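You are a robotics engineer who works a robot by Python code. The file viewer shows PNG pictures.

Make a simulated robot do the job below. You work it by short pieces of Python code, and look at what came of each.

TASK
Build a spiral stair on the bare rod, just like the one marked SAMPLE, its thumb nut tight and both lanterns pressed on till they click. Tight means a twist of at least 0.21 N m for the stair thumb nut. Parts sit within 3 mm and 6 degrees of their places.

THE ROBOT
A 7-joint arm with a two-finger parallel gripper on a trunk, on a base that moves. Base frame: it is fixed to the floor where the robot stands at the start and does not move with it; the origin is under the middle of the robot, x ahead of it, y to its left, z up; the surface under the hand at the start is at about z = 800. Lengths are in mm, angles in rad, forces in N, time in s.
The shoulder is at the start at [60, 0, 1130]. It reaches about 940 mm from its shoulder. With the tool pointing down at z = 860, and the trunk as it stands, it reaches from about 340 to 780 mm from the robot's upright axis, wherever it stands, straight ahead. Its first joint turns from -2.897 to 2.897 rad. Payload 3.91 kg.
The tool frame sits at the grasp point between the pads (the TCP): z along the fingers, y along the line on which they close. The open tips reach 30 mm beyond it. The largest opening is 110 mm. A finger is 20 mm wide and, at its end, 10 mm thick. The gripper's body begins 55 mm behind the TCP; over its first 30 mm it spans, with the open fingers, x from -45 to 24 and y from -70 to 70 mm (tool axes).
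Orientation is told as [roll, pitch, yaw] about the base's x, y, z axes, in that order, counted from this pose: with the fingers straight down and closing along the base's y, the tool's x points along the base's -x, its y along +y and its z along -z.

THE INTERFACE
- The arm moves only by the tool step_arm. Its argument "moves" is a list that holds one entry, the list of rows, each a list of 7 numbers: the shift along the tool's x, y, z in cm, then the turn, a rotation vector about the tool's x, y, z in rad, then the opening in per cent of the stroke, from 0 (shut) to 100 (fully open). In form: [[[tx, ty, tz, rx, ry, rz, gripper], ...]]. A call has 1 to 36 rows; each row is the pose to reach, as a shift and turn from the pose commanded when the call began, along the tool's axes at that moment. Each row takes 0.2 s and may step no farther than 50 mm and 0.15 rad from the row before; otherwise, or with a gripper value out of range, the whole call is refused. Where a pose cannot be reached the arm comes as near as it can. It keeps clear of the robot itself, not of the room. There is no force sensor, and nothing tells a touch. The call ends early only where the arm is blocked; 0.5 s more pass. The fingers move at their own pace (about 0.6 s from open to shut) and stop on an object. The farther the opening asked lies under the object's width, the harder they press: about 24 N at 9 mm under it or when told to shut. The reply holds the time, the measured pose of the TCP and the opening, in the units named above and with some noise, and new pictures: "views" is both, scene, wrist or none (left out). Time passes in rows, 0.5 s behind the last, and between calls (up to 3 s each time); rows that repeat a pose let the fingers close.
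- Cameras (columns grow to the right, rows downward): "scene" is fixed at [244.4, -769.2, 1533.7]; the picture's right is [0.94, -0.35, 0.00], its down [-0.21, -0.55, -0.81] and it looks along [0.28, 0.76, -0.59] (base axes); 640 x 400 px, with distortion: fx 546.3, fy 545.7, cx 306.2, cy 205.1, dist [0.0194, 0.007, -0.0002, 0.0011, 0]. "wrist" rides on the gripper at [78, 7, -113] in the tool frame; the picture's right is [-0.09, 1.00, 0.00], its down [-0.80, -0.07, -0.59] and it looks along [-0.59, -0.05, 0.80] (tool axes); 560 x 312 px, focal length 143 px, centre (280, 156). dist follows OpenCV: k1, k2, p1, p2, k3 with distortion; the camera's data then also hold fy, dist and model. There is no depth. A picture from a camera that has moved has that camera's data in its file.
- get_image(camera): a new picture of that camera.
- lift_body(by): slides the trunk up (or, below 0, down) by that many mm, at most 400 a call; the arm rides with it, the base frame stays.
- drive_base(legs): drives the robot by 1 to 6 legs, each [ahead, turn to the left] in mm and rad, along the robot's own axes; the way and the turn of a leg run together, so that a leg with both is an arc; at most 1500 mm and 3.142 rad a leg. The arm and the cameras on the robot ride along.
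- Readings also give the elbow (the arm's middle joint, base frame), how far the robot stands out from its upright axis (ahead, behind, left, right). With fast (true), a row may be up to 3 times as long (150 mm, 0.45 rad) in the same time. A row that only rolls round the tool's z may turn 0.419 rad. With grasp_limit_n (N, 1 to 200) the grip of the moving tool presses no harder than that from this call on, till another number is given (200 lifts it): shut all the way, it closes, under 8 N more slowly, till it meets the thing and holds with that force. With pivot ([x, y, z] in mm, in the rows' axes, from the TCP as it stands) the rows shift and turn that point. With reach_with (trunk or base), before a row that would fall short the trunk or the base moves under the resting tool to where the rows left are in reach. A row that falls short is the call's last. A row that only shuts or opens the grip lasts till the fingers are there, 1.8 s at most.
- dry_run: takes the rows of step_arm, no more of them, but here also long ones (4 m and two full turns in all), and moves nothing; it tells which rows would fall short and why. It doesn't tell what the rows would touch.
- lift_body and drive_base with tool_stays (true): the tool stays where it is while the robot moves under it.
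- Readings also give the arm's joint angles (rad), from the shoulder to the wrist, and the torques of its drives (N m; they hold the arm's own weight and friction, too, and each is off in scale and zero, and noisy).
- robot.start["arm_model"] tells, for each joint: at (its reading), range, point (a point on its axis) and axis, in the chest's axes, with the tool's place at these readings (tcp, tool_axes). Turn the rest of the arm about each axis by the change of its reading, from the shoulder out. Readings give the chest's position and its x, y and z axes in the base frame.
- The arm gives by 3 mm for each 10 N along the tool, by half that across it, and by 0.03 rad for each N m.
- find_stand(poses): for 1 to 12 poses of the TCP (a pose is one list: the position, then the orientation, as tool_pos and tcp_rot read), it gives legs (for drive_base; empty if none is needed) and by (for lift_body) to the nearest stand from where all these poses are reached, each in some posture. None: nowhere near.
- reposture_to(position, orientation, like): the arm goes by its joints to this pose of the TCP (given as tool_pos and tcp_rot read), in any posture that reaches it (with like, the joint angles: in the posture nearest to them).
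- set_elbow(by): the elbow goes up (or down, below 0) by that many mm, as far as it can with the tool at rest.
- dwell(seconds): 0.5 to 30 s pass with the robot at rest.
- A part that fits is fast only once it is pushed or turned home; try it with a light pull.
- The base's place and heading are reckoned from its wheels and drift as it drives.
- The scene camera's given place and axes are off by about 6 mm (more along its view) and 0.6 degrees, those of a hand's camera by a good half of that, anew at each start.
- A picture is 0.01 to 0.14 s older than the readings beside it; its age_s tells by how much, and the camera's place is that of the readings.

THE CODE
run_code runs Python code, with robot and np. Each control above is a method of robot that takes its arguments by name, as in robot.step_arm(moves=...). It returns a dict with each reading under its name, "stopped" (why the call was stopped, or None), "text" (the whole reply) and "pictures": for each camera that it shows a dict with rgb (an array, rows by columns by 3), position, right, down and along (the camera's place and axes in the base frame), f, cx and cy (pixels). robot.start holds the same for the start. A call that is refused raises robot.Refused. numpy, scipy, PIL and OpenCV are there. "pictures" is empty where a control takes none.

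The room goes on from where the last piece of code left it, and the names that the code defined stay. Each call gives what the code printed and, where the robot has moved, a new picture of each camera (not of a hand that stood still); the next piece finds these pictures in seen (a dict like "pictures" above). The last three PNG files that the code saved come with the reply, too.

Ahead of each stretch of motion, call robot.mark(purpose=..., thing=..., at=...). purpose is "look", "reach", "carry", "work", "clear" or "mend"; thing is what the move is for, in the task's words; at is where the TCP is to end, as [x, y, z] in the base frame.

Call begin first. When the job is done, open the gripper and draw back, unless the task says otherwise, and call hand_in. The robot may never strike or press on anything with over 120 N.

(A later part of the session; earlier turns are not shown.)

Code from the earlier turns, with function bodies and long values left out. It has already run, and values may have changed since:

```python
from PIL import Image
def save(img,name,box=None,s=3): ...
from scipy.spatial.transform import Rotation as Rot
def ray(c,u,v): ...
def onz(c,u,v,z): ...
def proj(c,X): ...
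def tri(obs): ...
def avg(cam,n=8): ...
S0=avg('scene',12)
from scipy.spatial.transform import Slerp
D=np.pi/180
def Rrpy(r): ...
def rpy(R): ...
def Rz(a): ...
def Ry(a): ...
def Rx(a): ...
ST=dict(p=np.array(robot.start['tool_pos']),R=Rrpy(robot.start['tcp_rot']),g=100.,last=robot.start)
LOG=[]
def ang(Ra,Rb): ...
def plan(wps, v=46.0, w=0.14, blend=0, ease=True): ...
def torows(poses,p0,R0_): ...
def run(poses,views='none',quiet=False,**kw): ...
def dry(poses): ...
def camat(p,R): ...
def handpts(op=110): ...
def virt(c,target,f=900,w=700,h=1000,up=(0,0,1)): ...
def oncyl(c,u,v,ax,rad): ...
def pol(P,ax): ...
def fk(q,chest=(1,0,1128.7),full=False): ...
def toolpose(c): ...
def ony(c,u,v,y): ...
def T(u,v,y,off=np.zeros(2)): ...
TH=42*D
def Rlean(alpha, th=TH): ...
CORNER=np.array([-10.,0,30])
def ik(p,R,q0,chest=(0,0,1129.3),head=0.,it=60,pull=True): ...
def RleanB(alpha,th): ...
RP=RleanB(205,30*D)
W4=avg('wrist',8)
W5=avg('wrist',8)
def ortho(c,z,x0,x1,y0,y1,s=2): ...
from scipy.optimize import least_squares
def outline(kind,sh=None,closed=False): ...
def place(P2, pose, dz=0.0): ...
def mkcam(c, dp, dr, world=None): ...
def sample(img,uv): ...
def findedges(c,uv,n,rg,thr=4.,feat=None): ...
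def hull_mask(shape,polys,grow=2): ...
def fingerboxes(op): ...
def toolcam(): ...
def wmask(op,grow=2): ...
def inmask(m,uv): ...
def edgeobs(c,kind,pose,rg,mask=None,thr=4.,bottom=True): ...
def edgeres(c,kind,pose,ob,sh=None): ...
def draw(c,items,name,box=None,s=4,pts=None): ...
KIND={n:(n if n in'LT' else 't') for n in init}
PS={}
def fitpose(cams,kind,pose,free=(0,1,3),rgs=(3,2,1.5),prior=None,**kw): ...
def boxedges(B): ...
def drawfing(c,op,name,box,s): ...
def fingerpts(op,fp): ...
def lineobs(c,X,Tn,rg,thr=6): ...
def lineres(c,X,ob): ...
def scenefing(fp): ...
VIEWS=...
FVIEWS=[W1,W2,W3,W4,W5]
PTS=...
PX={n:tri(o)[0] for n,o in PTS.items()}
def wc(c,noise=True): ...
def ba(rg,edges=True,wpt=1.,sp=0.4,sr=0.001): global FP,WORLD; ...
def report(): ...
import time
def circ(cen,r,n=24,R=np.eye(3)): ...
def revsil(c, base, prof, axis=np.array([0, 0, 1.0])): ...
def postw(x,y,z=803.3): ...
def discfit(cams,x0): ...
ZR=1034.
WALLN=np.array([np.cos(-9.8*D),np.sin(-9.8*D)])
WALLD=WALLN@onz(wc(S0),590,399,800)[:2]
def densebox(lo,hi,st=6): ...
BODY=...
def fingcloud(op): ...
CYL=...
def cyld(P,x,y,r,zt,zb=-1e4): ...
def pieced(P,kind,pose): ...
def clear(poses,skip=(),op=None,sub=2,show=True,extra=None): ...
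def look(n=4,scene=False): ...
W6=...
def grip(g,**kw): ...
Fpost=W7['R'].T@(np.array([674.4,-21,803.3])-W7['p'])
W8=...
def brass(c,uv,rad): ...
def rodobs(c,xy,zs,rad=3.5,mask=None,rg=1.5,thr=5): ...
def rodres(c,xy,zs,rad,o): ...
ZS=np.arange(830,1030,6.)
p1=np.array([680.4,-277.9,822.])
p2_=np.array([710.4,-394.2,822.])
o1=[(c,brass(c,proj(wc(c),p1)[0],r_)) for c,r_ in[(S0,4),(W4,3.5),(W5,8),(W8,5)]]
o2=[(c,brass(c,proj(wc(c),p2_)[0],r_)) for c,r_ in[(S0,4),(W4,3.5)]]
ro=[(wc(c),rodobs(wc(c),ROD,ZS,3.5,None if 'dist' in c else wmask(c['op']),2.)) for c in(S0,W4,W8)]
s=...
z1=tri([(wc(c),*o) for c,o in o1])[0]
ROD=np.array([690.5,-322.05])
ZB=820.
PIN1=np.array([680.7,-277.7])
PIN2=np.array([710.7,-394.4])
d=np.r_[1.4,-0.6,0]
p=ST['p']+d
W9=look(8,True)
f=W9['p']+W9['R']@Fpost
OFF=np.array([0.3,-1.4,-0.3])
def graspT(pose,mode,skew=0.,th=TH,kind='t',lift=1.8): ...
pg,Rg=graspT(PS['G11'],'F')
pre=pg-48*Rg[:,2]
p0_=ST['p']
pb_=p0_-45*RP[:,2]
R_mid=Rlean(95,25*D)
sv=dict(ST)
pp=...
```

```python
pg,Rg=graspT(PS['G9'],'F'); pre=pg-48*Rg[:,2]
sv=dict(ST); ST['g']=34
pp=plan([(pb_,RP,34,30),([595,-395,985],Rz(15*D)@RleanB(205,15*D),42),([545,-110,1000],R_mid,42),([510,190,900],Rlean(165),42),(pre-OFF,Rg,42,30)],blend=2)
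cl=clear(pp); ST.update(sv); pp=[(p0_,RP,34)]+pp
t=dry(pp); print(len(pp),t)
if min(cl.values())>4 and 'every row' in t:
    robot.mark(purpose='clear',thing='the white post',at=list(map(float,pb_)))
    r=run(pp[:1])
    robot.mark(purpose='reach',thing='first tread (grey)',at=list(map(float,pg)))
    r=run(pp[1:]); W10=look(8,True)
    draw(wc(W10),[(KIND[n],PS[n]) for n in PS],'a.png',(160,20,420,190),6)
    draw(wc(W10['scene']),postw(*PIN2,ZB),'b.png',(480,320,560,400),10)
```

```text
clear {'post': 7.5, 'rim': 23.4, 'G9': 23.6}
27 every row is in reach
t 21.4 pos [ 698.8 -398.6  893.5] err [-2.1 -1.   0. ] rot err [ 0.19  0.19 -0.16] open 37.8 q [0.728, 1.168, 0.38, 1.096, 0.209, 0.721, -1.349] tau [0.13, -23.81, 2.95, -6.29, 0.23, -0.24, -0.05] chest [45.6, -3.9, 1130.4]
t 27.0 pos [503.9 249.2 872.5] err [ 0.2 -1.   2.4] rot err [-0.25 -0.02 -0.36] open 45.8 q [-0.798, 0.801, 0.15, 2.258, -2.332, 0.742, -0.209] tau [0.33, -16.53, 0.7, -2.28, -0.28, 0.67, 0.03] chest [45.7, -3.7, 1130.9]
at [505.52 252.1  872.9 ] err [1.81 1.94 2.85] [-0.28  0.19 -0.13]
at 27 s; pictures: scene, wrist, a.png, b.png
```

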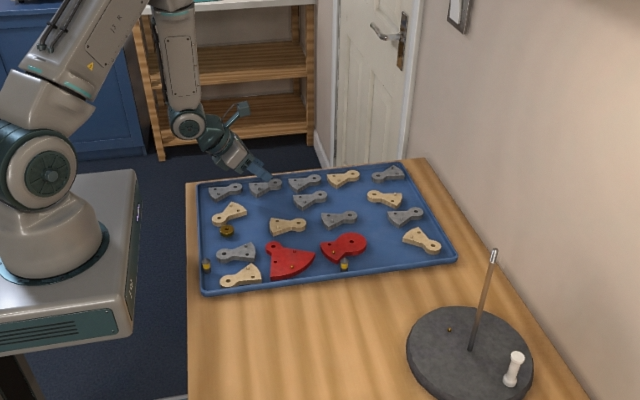

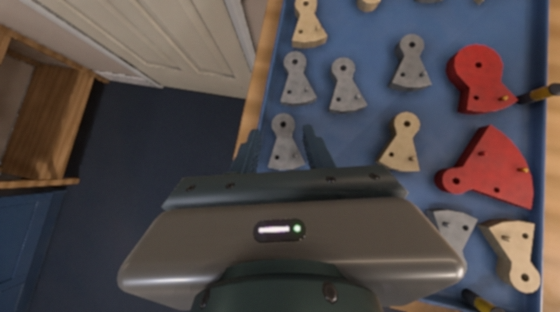

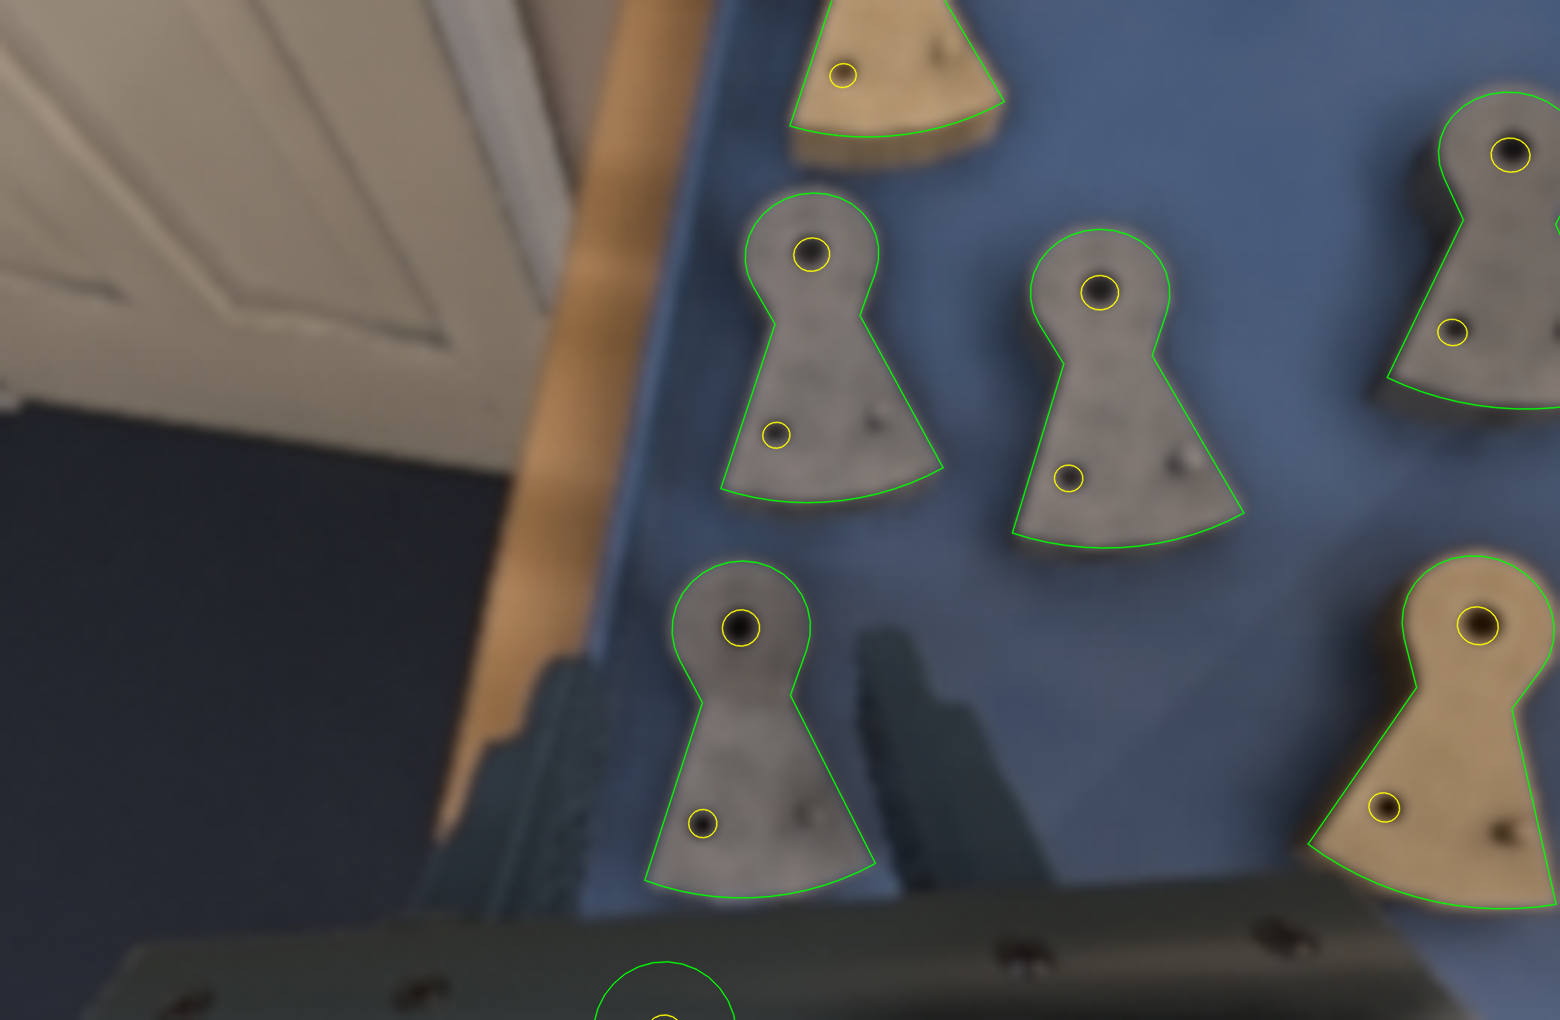

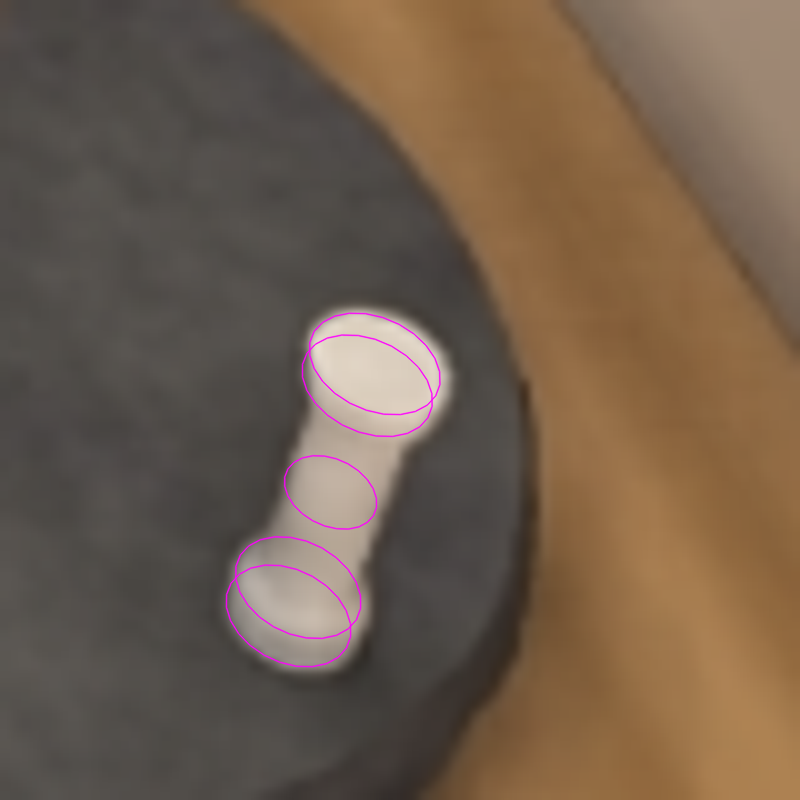

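```python
def poses_from_log():
    out=[]
    for c in (W4,W5,W6,W8,W9,W10):
        p,R=toolpose(c); i=int(np.argmin([np.linalg.norm(l[0]-p) for l in LOG])); out.append((LOG[i][0],LOG[i][1],p,R))
    return out
A=poses_from_log(); cen=np.array([620,-150,920.])
def fT(x):
    Rm=Rot.from_rotvec(x[3:]/1000).as_matrix()
    return np.concatenate([np.r_[p-(Rm@(pc-cen)+cen+x[:3]),Rot.from_matrix(R@(Rm@Rc).T).as_rotvec()*250] for pc,Rc,p,R in A])
s=least_squares(fT,np.zeros(6)); print(s.x.round(2)); print(s.fun.reshape(-1,6).round(2))
VIEWS+= [(W10,['G9','G6','G7','G8','B10','T','L','B5','B14']),(W6,['T','G8','G7','G6','B10','B5'])]
FVIEWS+=[W8]; W8['op']=17.6
PTS['pin1']=[(c,*o) for c,o in o1]; PTS['pin2']=[(c,*o) for c,o in o2]
for k in [k for k in PTS if k.endswith('hub')]: del PTS[k]; del PX[k]
t0=time.time(); sol=ba(1.2,wpt=0.8); report(); print(time.time()-t0)
cov=np.linalg.inv(sol.jac.T@sol.jac); print(np.sqrt(np.diag(cov))[:20].round(2))
```

```text
[ 0.83 -0.95  0.42  1.85  2.14 -3.64]
[[ 0.1   0.49  1.05 -0.29 -1.01  0.54]
 [ 1.7  -1.62 -0.34 -0.27 -0.94 -0.29]
 [-1.1  -0.49 -0.97  0.05 -0.05  0.39]
 [-0.26 -0.13 -0.63 -0.24  0.21  0.09]
 [-0.06 -0.64 -0.56  0.35 -0.14  0.27]
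 [-0.38  2.38  1.44 -1.7   0.28  0.32]]
{'pts': (28, 0.46), 'fing': (213, 0.53), 'sfing': (26, 0.54), 'edges': (4024, 0.46)}
WC [-2.16  2.22  1.37] [0.22 0.06 0.13] SC [ 4.6 -6.1  4.4] [-0.55 -0.15  0.56] world [0.9945 0.457  0.0014] FP [ 1.09 -0.22 -0.06 -0.4 ] z 815.59
{'t': array([15.98, 16.64, 10.01, 61.85, 24.59]), 'L': array([15.77, 14.27, 14.18, 86.41, 39.07]), 'T': array([29.82, 27.55, 19.66, 63.97, 29.92])}
[[-0.15, -0.01, 0.16, -0.03, 0.0, 0.02], [-0.03, -0.01, 0.04, -0.03, -0.01, -0.03], [-0.24, 0.43, -0.2, 0.04, 0.03, 0.07], [0.46, -0.11, -0.26, 0.04, 0.04, 0.0], [0.14, -0.03, 0.63, -0.05, 0.0, 0.02], [-0.08, -0.01, 0.18, 0.03, -0.04, -0.05], [-0.01, -0.02, -0.0, 0.0, -0.0, -0.0]]
{'pin1': array([ 681. , -277.4,  822.8]), 'pin2': array([ 711.7, -393.7,  821.8]), 'Tpin': array([578. , -25.9, 819.9]), 'posttop': array([674.2, -20.7, 862. ]), 'rodtop': array([ 690.5, -321.2, 1033. ])}
60.861077070236206
[0.13 0.25 0.42 0.22 0.23 0.19 1.21 0.83 0.96 0.72 1.06 0.7  0.47 0.72
 0.57 0.11 0.17 0.29 0.1  0.45]
at 27 s; pictures: none, as the robot has not moved
```

```python
Rm=Rot.from_rotvec(s.x[3:]/1000).as_matrix(); ST['p']=Rm@(ST['p']-cen)+cen+s.x[:3]; ST['R']=Rm@ST['R']
ZT=PS['G9'][2]
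ERR=[]
def look(n=4,scene=False,quiet=False):
    c=avg('wrist',n); c['op']=ST['last']['opening']; c['p'],c['R']=toolpose(c)
    ST['rerr']=Rot.from_matrix(c['R']@ST['R'].T).as_rotvec(); ST['err']=c['p']-ST['p']
    ERR.append((ST['p'],ST['R'],ST['err'],ST['rerr'],ST['last']['joint angles']))
    if not quiet: print('at',c['p'].round(2),'err',ST['err'].round(2),(ST['rerr']/D).round(2))
    if scene: c['scene']=avg('scene',n)
    return c
def comp(p,R,k=1.): return np.array(p)-k*ST['err'],Rot.from_rotvec(-k*ST['rerr']).as_matrix()@R
W10=look(4)
q,e,k=fitpose([(wc(W10),wmask(W10['op']))],'t',PS['G9'],rgs=(1.5,1.2)); print(q,PS['G9'],e,k)
pg,Rg=graspT(PS['G9'],'F'); pc,Rc=comp(pg,Rg,0.5)
pp=plan([(pc+[-2,0,10],Rc,41,25),(pc,Rc,40,10)],blend=1)
cl=clear(pp); print(len(pp))
r=run(pp); W11=look(6,True); print('off target',(W11['p']-pg).round(2), 'corner',(W11['p']+W11['R']@CORNER).round(2))
draw(wc(W11),[('t',PS['G9'])],'a.png',(230,100,340,180),10)
```

```text
at [505.52 252.1  872.9 ] err [-0.38  2.38  1.44] [-0.39  0.06  0.07]
[548.50215805 252.84233328 815.58808133   3.23175733] [548.33057157 252.55371029 815.58808133   3.22777893] 0.15286355556737466 41
clear {'rim': 0.0, 'floor': 1.0, 'G9': 4.9, 'G6': 13.5}
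4
t 28.2 pos [533.9 252.7 842.6] err [-2.   2.4  8.9] rot err [ 1.05 -0.79 -0.23] open 44.5 q [-0.744, 0.904, 0.15, 2.166, -2.431, 0.757, -0.175] tau [0.81, -7.87, 0.08, 1.41, 0.11, -1.91, -0.41] chest [44.1, -4.7, 1130.5]
at [535.07 253.58 842.49] err [-0.85  3.31  8.83] [ 1.03 -0.8  -0.08]
off target [-0.66  2.12  8.11] corner [548.09 255.26 813.72]
at 28 s; pictures: scene, wrist, a.png
```

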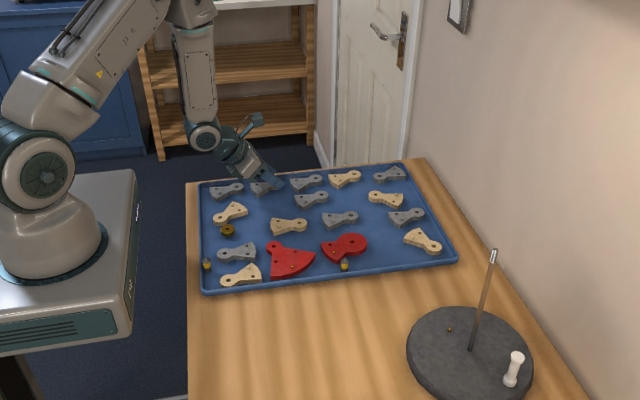

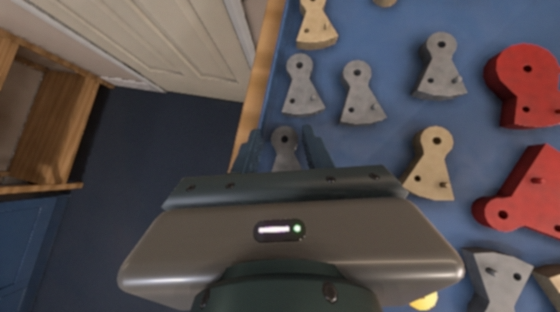

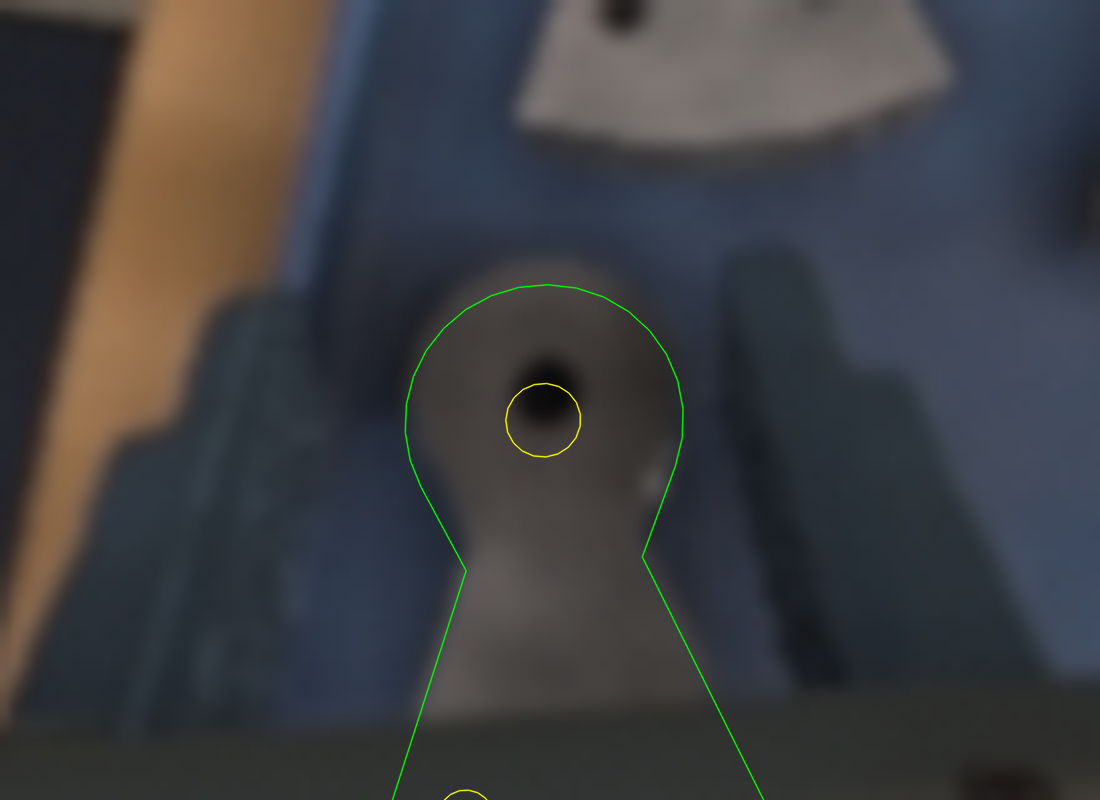

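```python
robot.mark(purpose='mend',thing='finger on the tray rim',at=list(map(float,pc+[-2,0,16])))
r=run(plan([(pc+[-2,0,16],Rc,36,16)])); W12=look(8,True)
Sx=W12['scene']
for n in ['G11','B12','G13','B14','L','T','G8','B4','G1','G3','B10']:
    a=fitpose([(wc(S0),None)],KIND[n],PS[n],rgs=(1.5,1.2))[0]; b=fitpose([(wc(Sx),None)],KIND[n],PS[n],rgs=(2.5,1.5,1.2))[0]; print(n,(b-a)[:2].round(2),round((b-a)[3]/D,2),end='; ')
draw(wc(W12),[(KIND[n],PS[n]) for n in PS],'a.png',(220,20,420,180),7)
Image.fromarray(ortho(wc(W10),815.6,500,760,200,330,5)).save('b.png')
```

```text
t 29.2 pos [533.  250.2 850.3] err [-0.9 -0.1  0.6] rot err [-0.16  0.15 -0.02] open 39.9 q [-0.754, 0.874, 0.14, 2.176, -2.395, 0.724, -0.213] tau [-0.36, -17.96, 0.17, -2.38, -0.14, 0.61, -0.05] chest [45.6, -3.8, 1130.0]
at [533.97 251.34 849.65] err [ 0.05  1.06 -0.01] [-0.13  0.25 -0.07]
G11 [3.03 0.68] 0.28; B12 [2.45 0.85] -0.4; G13 [1.49 0.98] -0.19; B14 [0.94 1.36] -0.69; L [1.45 0.27] -0.45; T [ 1.05 -1.2 ] -0.27; G8 [ 1.59 -1.64] -0.71; B4 [ 0.57 -2.39] -0.36; G1 [ 2.59 -2.42] -1.16; G3 [ 1.27 -2.72] -0.01; B10 [ 1.62 -0.49] -0.35;
at 29 s; pictures: scene, wrist, a.png, b.png
```

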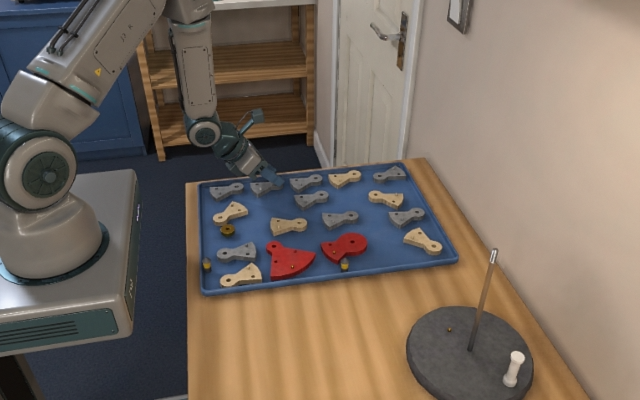

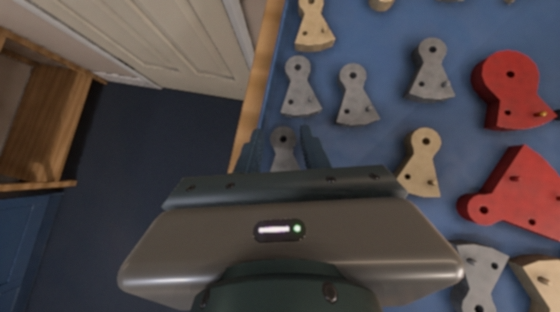

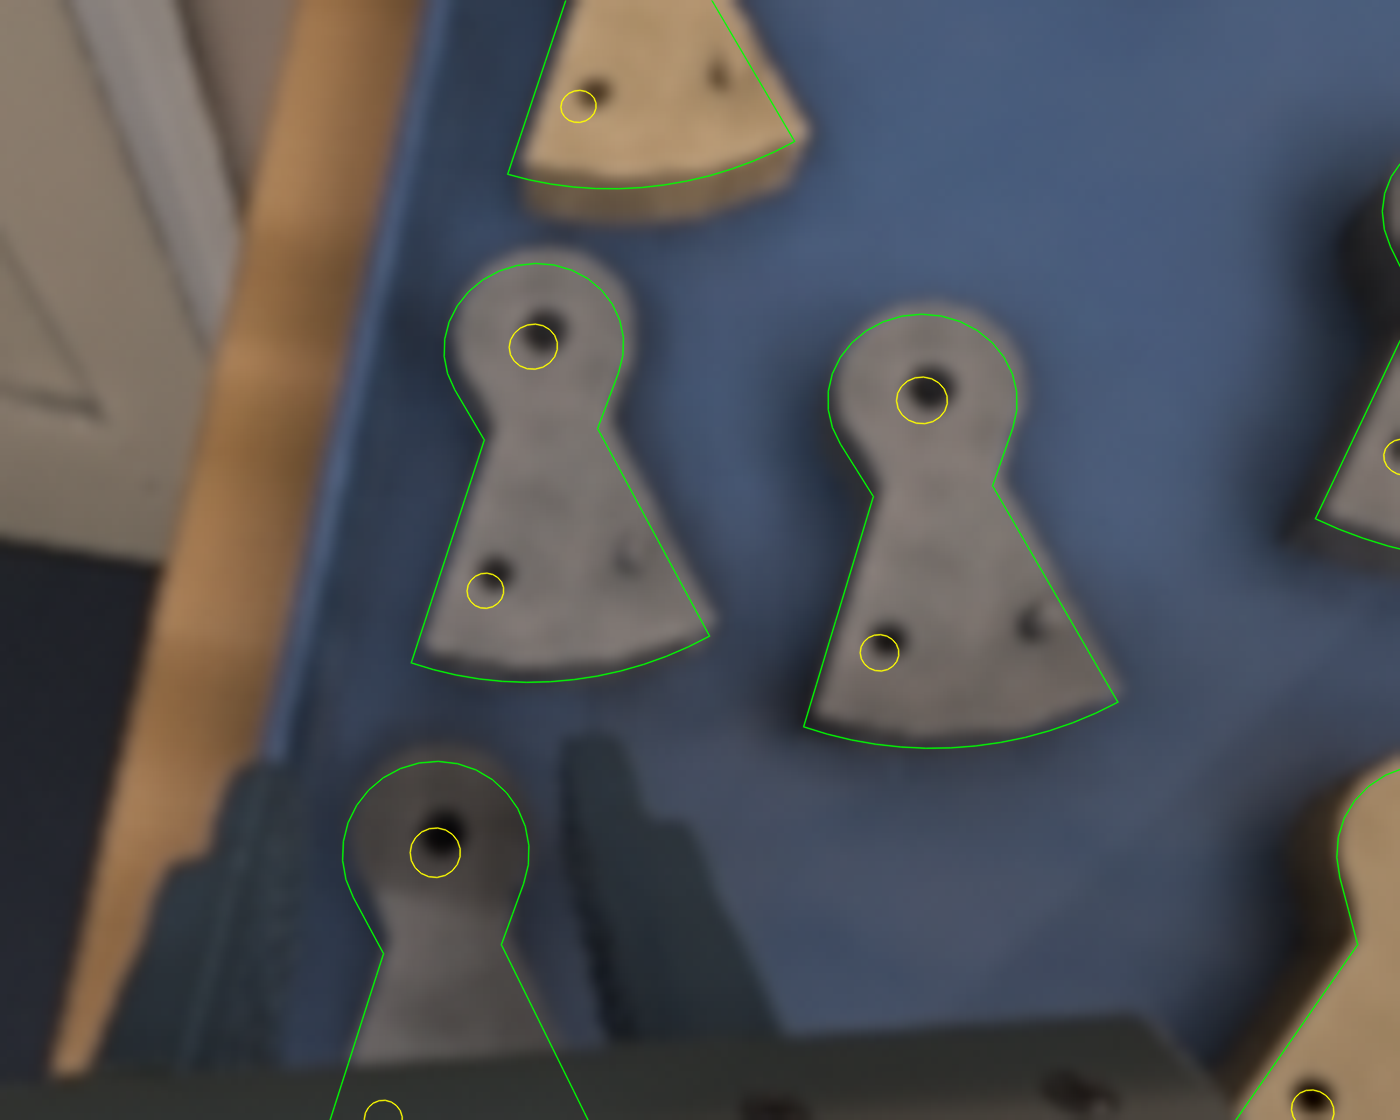

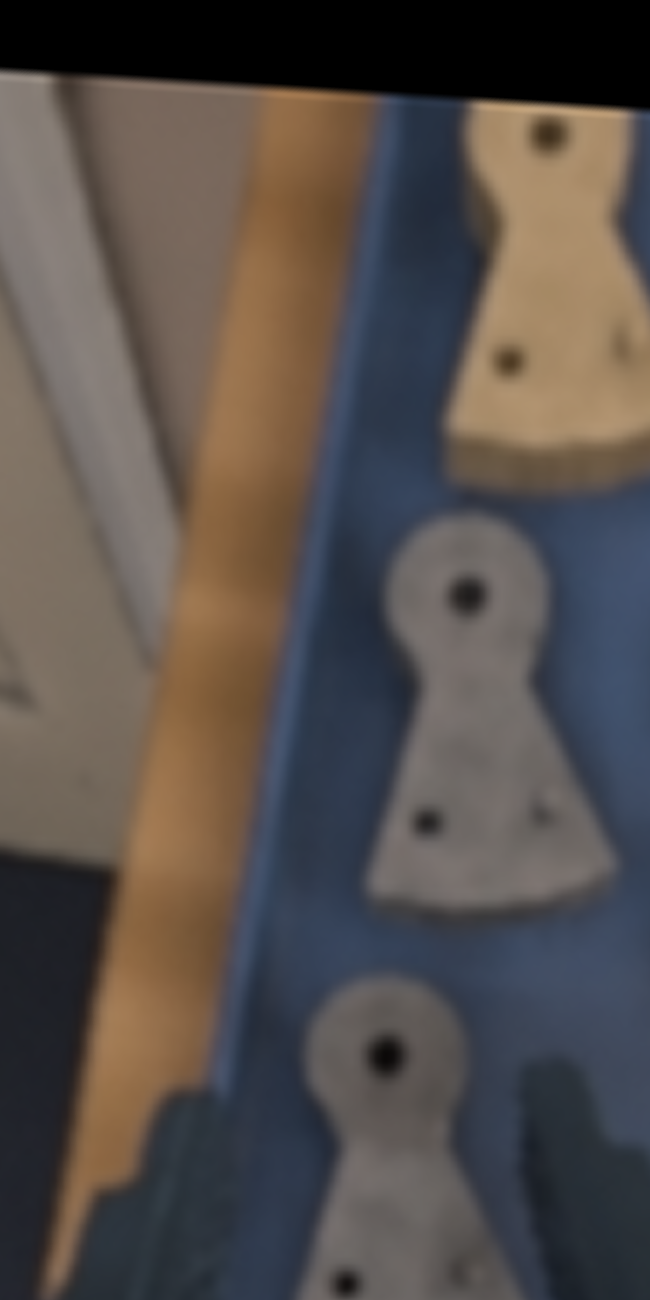

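```python
def rigid(x,pose,c0=np.array([580,100.])):
    q=np.array(pose,float); q[:2]=Rz(x[2])[:2,:2]@(q[:2]-c0)+c0+x[:2]; q[3]+=x[2]; return q
x=np.array([1.6,-0.8,-0.5*D]); cams=[(wc(Sx),None,[n for n in PS if n not in('G9',)]),(wc(W12),wmask(W12['op']),['G9','G6','G7','G8','B10','T','L','B5'])]
for rg in(2,1.2):
    ob=[(c,n,edgeobs(c,KIND[n],rigid(x,PS[n]),rg,m)) for c,m,ns in cams for n in ns]
    s=least_squares(lambda x:np.concatenate([edgeres(c,KIND[n],rigid(x,PS[n]),o) for c,n,o in ob if len(o)]),x,loss='soft_l1',f_scale=0.25); x=s.x
print(x[:2],x[2]/D,np.sqrt(np.mean(s.fun**2)))
PS0={n:PS[n].copy() for n in PS}
for n in PS: PS[n]=rigid(x,PS[n])
TRX=x.copy()
Image.fromarray(ortho(wc(Sx),814,290,890,-150,340,2.5)).save('a.png')
Image.fromarray(ortho(wc(W10),814,290,790,-150,340,2.5)).save('b.png')
```

```text
[ 1.79302382 -0.78540269] -0.5256490869845053 0.24101286199902833
at 29 s; pictures: a.png, b.png
```

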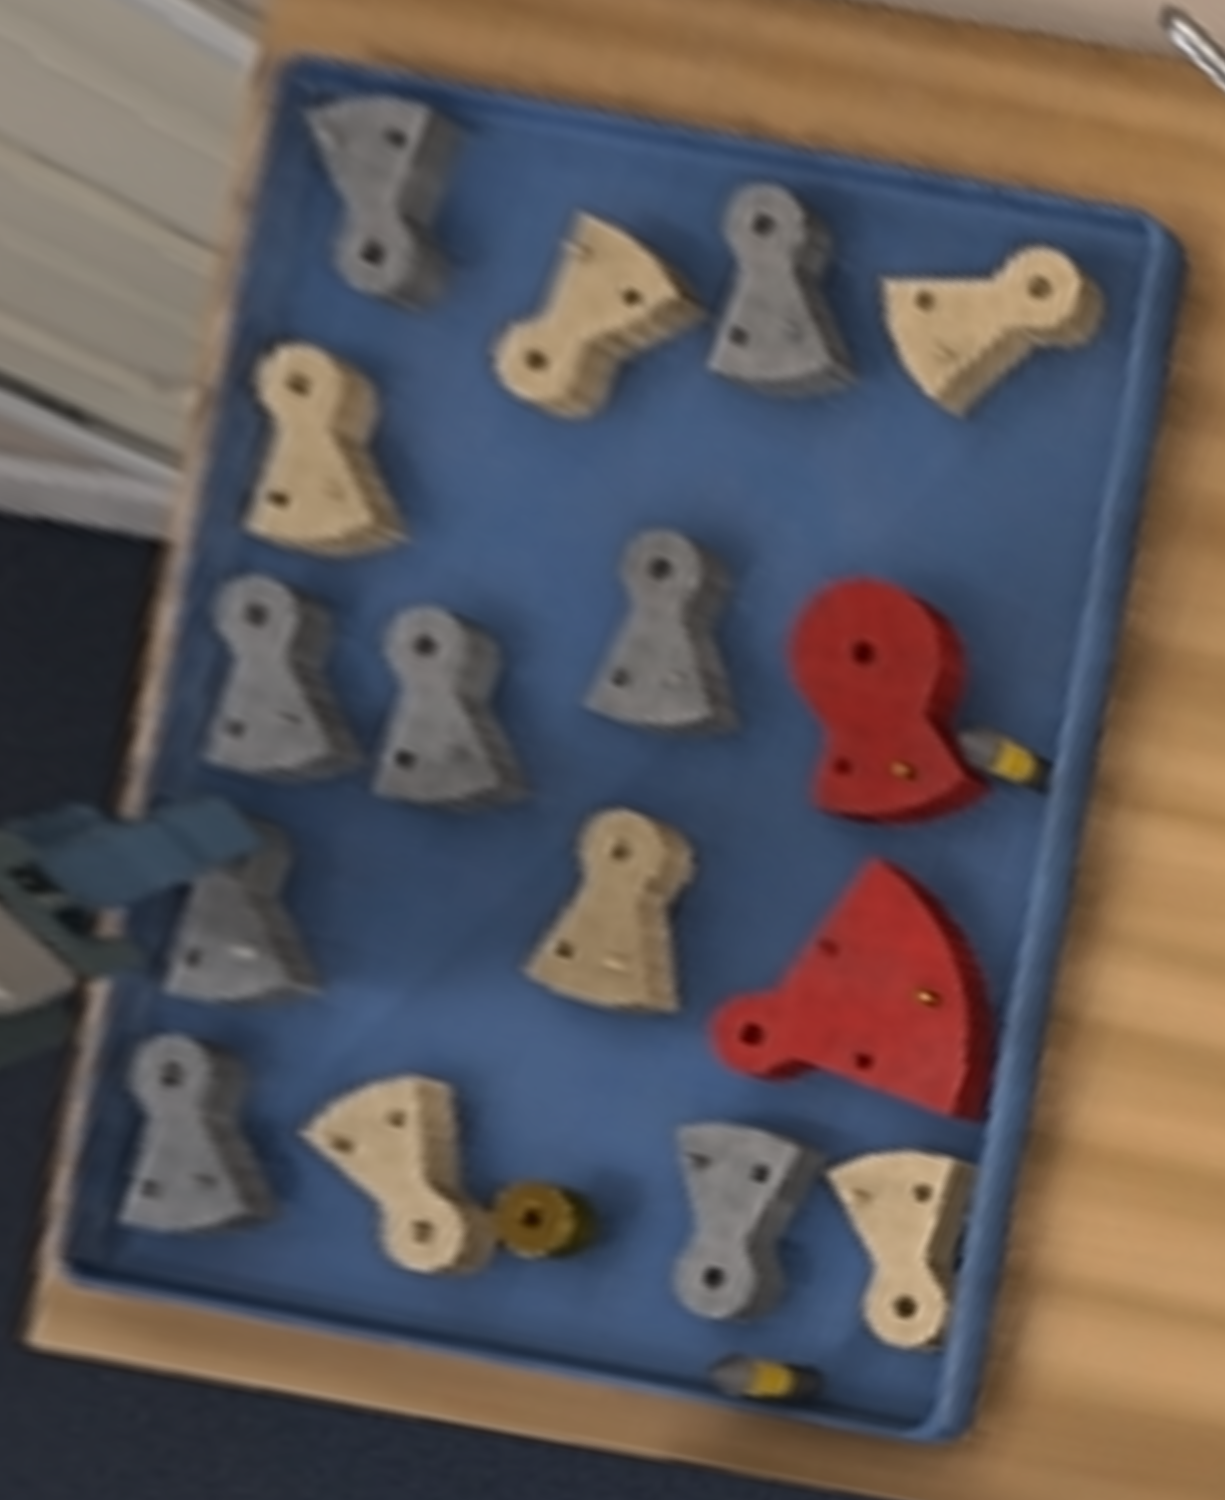

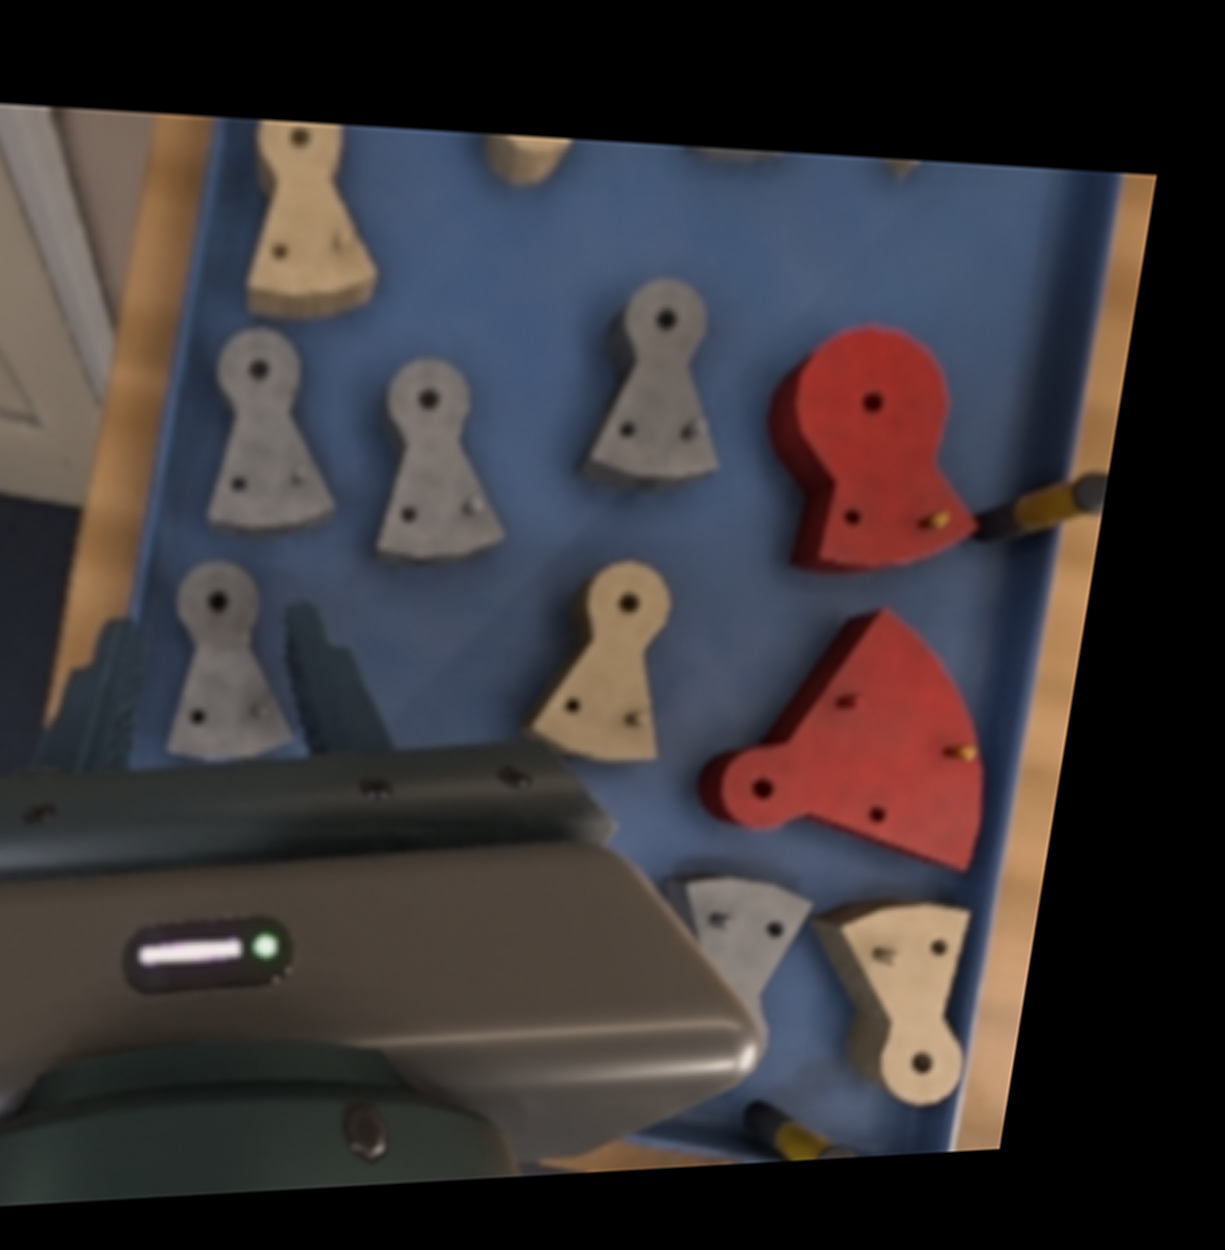

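```python
TN=np.array([np.cos(-10.25*D),np.sin(-10.25*D)]); TT=np.array([-TN[1],TN[0]])
TRAYB=[TN@[381,308]-0.5,TN@[866.8,220]-4,TT@[565,-76.8],TT@[551.5,282.5]]; print(np.round(TRAYB,1))
def rimd(P):
    u=P[:,:2]@TN; v=P[:,:2]@TT
    din=np.minimum(np.minimum(u-TRAYB[0],TRAYB[1]-u),np.minimum(v-TRAYB[2],TRAYB[3]-v))
    a=abs(din+2.25)-2.25; b=P[:,2]-814.5
    return np.where((a<0)&(b<0),np.maximum(a,b),np.hypot(np.maximum(a,0),np.maximum(b,0))).min()
CYL.update(lan1=(337,19,9,845),lan2=(582,-70,9,845),nut=(401,122,15,821))
def clear(poses,skip=(),op=None,sub=2,show=True,extra=None,off=np.zeros(3)):
    res={}; prev=(ST['p'],ST['R'],ST['g'])
    for ps in poses:
        for k in range(1,sub+1):
            t=k/sub; p=prev[0]*(1-t)+ps[0]*t+off; R=Slerp([0,1],Rot.from_matrix([prev[1],ps[1]]))(t).as_matrix()
            P=np.vstack([BODY,fingcloud(op if op is not None else 1.1*(prev[2]*(1-t)+ps[2]*t))])@R.T+p
            Q=P if extra is None else np.vstack([P,extra@R.T+p])
            d=dict(floor=P[:,2].min()-(ZT-12),wall=WALLD-(Q[:,:2]@WALLN).max(),rod=cyld(P,*ROD,4,ZR).min(),disc=cyld(P,*ROD,100,ZB).min(),rim=rimd(Q))
            for n,c_ in CYL.items(): d[n]=cyld(Q,*c_).min()
            for n in PS: d[n]=pieced(Q,KIND[n],PS[n]) if n not in skip else 99
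            for n,v in d.items():
                if n not in skip: res[n]=min(res.get(n,99),v)
        prev=ps
    res={n:round(float(v),1) for n,v in sorted(res.items(),key=lambda x:x[1]) if v<20}
    if show: print('clear',res)
    return res
def go(pp,mins={},dflt=3.,runkw={},**kw):
    cl=clear(pp,**kw); bad={k:v for k,v in cl.items() if v<mins.get(k,dflt)}
    t=dry(pp)
    if bad or 'every row' not in t: print('NOT RUN',bad,t); raise RuntimeError('path flagged')
    return run(pp,**runkw)
q,e,k=fitpose([(wc(W12),wmask(W12['op']))],'t',PS['G9'],free=(0,1),rgs=(1.5,1.2),thr=2); print(q,PS['G9'],e,k)
pg,Rg=graspT(PS['G9'],'F',skew=-9); pg=pg-0.4*np.r_[TT,0]; pc,Rc=comp(pg,Rg,0.8)
pp=plan([(pc+[0,0,14],Rc,31.5,25),(pc,Rc,31.5,6)],blend=0.6)
robot.mark(purpose='reach',thing='first tread (grey)',at=list(map(float,pg)))
r=go(pp,dict(rim=1.2,floor=1,G9=0.3),off=ST['err']*0.8); W13=look(6,True); print('off target',(W13['p']-pg).round(2), 'corner',(W13['p']+W13['R']@CORNER).round(2))
draw(wc(W13),[('t',PS['G9'])],'a.png',(230,100,340,180),10)
```

```text
[319.6 809.8  25.  376.1]
[551.14434273 251.40744938 815.58808133   3.21860462] [551.52448313 252.05242857 815.58808133   3.21860462] 0.2930105968073547 36
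clear {'G9': 1.0, 'floor': 1.8, 'rim': 2.2, 'G6': 16.7}
t 30.5 pos [538.4 253.5 835.6] err [-0.4  1.7  1.2] rot err [-0.15  0.15 -0.01] open 35.3 q [-0.822, 0.925, 0.108, 2.1, -2.185, 0.726, -0.218] tau [0.13, -18.49, 0.08, -2.15, -0.28, 0.6, -0.03] chest [45.7, -3.8, 1130.1]
at [538.42 253.87 835.03] err [-0.39  2.05  0.65] [0.01 0.15 0.15]
off target [-0.43  1.2   0.66] corner [551.05 252.96 806.05]
at 30 s; pictures: scene, wrist, a.png
```

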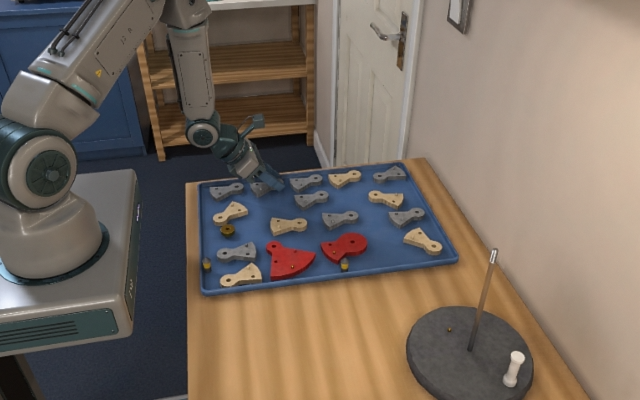

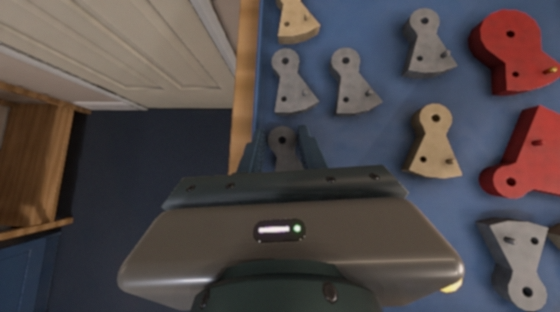

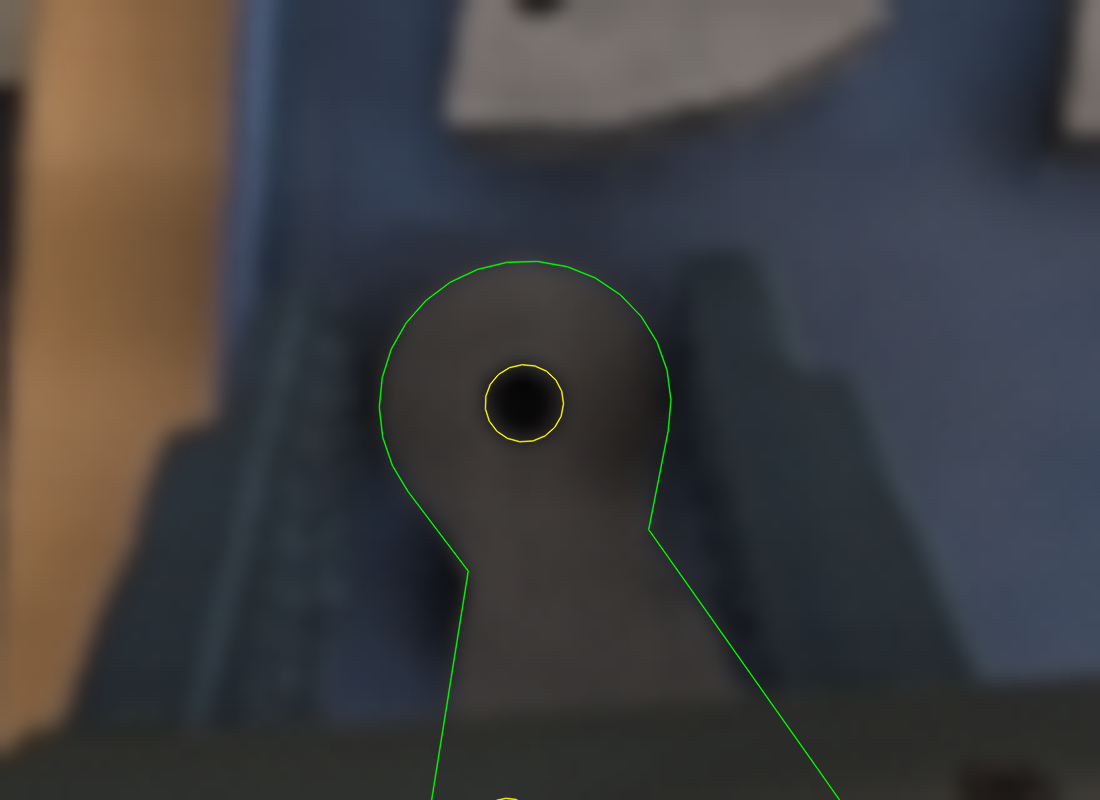

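```python
r=run([(ST['p']+[0.3,-1.0,-0.6],ST['R'],31.5),(ST['p']+[0.3,-1.0,-0.6],ST['R'],0)]); W14=look(8,True)
print('corner',(W14['p']+W14['R']@CORNER).round(2))
def enh(c,gam=0.6):
    o=dict(c); o['rgb']=255*(c['rgb']/255.)**gam; return o
draw(enh(wc(W14)),[('t',PS['G9'])],'a.png',(230,100,340,180),10)
```

```text
t 31.1 pos [537.  251.3 835.4] err [-2.1  0.5  1.6] rot err [-0.16  0.04  0.1 ] open 30.8 q [-0.82, 0.927, 0.108, 2.101, -2.19, 0.728, -0.215] tau [0.0, -17.63, 0.39, -1.4, -0.22, 0.31, 0.02] chest [45.5, -3.9, 1130.2]
at [538.97 252.59 834.41] err [-0.15  1.77  0.63] [-0.12  0.17  0.2 ]
corner [551.59 251.63 805.43]
at 31 s; pictures: scene, wrist, a.png
```

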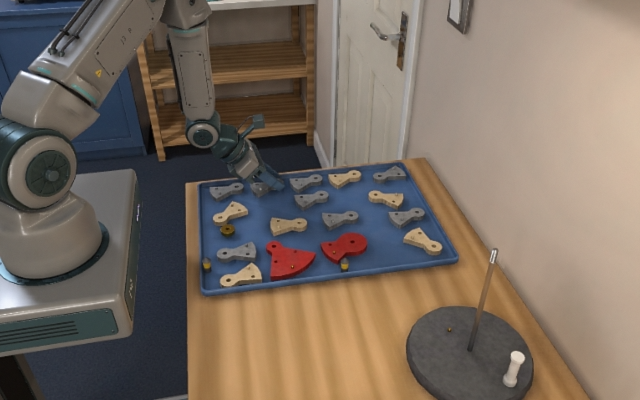

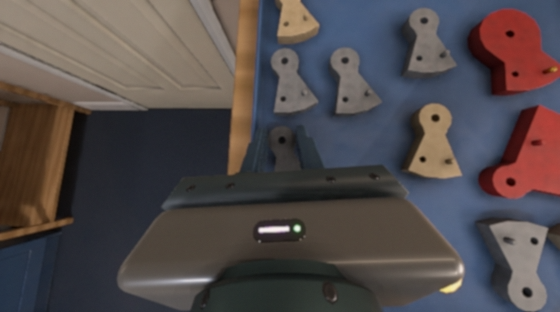

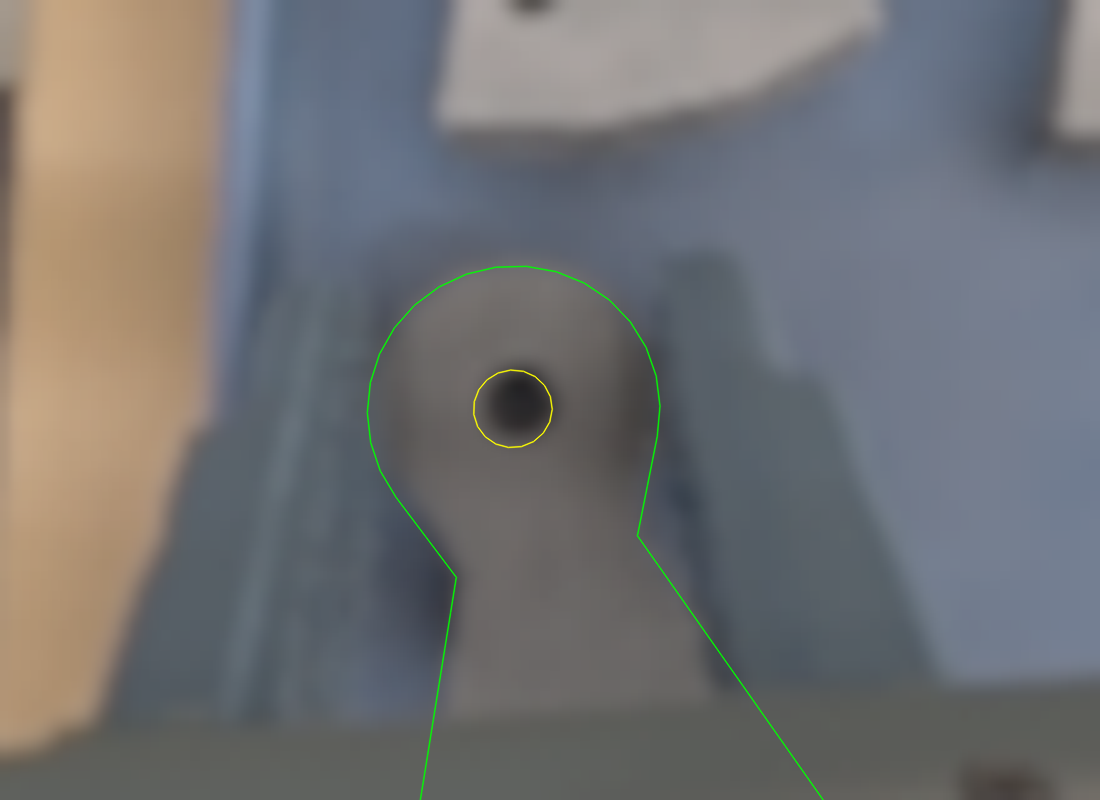

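```python
def Rof(pose): return Rz(pose[3]) if len(pose)==4 else Rz(pose[3])@Rot.from_rotvec([pose[4],pose[5],0]).as_matrix()
def inhand(p,R,pose): return (R.T@Rof(pose),R.T@(np.array(pose[:3])-p))
def partpose(p,R,H):
    M=R@H[0]; yaw=np.arctan2(M[1,0]-M[0,1],M[0,0]+M[1,1]); rv=Rot.from_matrix(Rz(-yaw)@M).as_rotvec()
    return np.r_[p+R@H[1],yaw,rv[:2]]
def toolfor(pose,H):
    R=Rof(pose)@H[0].T; return np.array(pose[:3])-R@H[1],R
def heldcloud(kind,H):
    P=outline(kind,closed=True)[0][::2]; return np.vstack([np.c_[P,np.zeros(len(P))+z] for z in(0,-12)])@H[0].T+H[1]
def show(q): return np.r_[q[:3],q[3]/D%360,np.array(q[4:])/D].round(2)
q,e,k=fitpose([(wc(W14),wmask(W14['op'],0)),(wc(W14['scene']),None)][:1],'t',PS['G9'],free=(0,1),rgs=(1.5,1.2),thr=2); print(show(q),e,k)
H=inhand(W14['p'],W14['R'],q); del PS['G9']
YAW1=117.5*D
hov=np.r_[ROD+32*np.array([np.cos(108*D),np.sin(108*D)]),ZR+24,YAW1]; ph,Rh=toolfor(hov,H)
pp=plan([(ST['p']+[0,-1,22],ST['R'],0,18),(ST['p']+[15,-60,130],ST['R'],0),([640,-130,1075],Rlean(122),0),(ph,Rh,0,35)],blend=2)
robot.mark(purpose='carry',thing='first tread (grey)',at=list(map(float,toolfor(np.r_[ROD,ZB+12,YAW1],H)[0])))
r=go(pp,dict(rim=0.5,floor=0.5),op=31,extra=heldcloud('t',H),off=ST['err']); W15=look(8,True)
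q0=partpose(W15['p'],W15['R'],H); print(show(q0))
draw(enh(wc(W15)),[('t',q0),circ(np.r_[ROD,ZR],3.8),circ(np.r_[PIN1,ZB+3],2.5)],'a.png',(230,80,340,180),10)
u=proj(wc(S0),q0[:3])[0].astype(int); draw(wc(W15['scene']),[('t',q0),circ(np.r_[ROD,ZR],3.8)],'b.png',(u[0]-60,u[1]-50,u[0]+50,u[1]+50),10)
```

```text
[551.86 250.97 815.59 184.41] 0.38648282651601357 21
clear {'floor': 4.3, 'rim': 4.5, 'G6': 14.1, 'G11': 16.3}
t 35.2 pos [ 673.2 -280.  1077.3] err [-3.8 -0.9  0.5] rot err [ 0.07  0.06 -0.1 ] open 30.8 q [-0.056, 0.614, -0.201, 1.644, -0.874, 0.646, -1.497] tau [-0.42, -19.1, -2.06, -6.46, -0.68, -0.03, 0.05] chest [45.7, -4.0, 1130.0]
at [ 676.61 -280.28 1078.73] err [-0.44 -1.16  1.9 ] [ 0.23  0.11 -0.03]
[ 6.80130e+02 -2.92710e+02  1.05985e+03  1.17470e+02 -1.00000e-02
 -2.60000e-01]
at 35 s; pictures: scene, wrist, a.png, b.png
```

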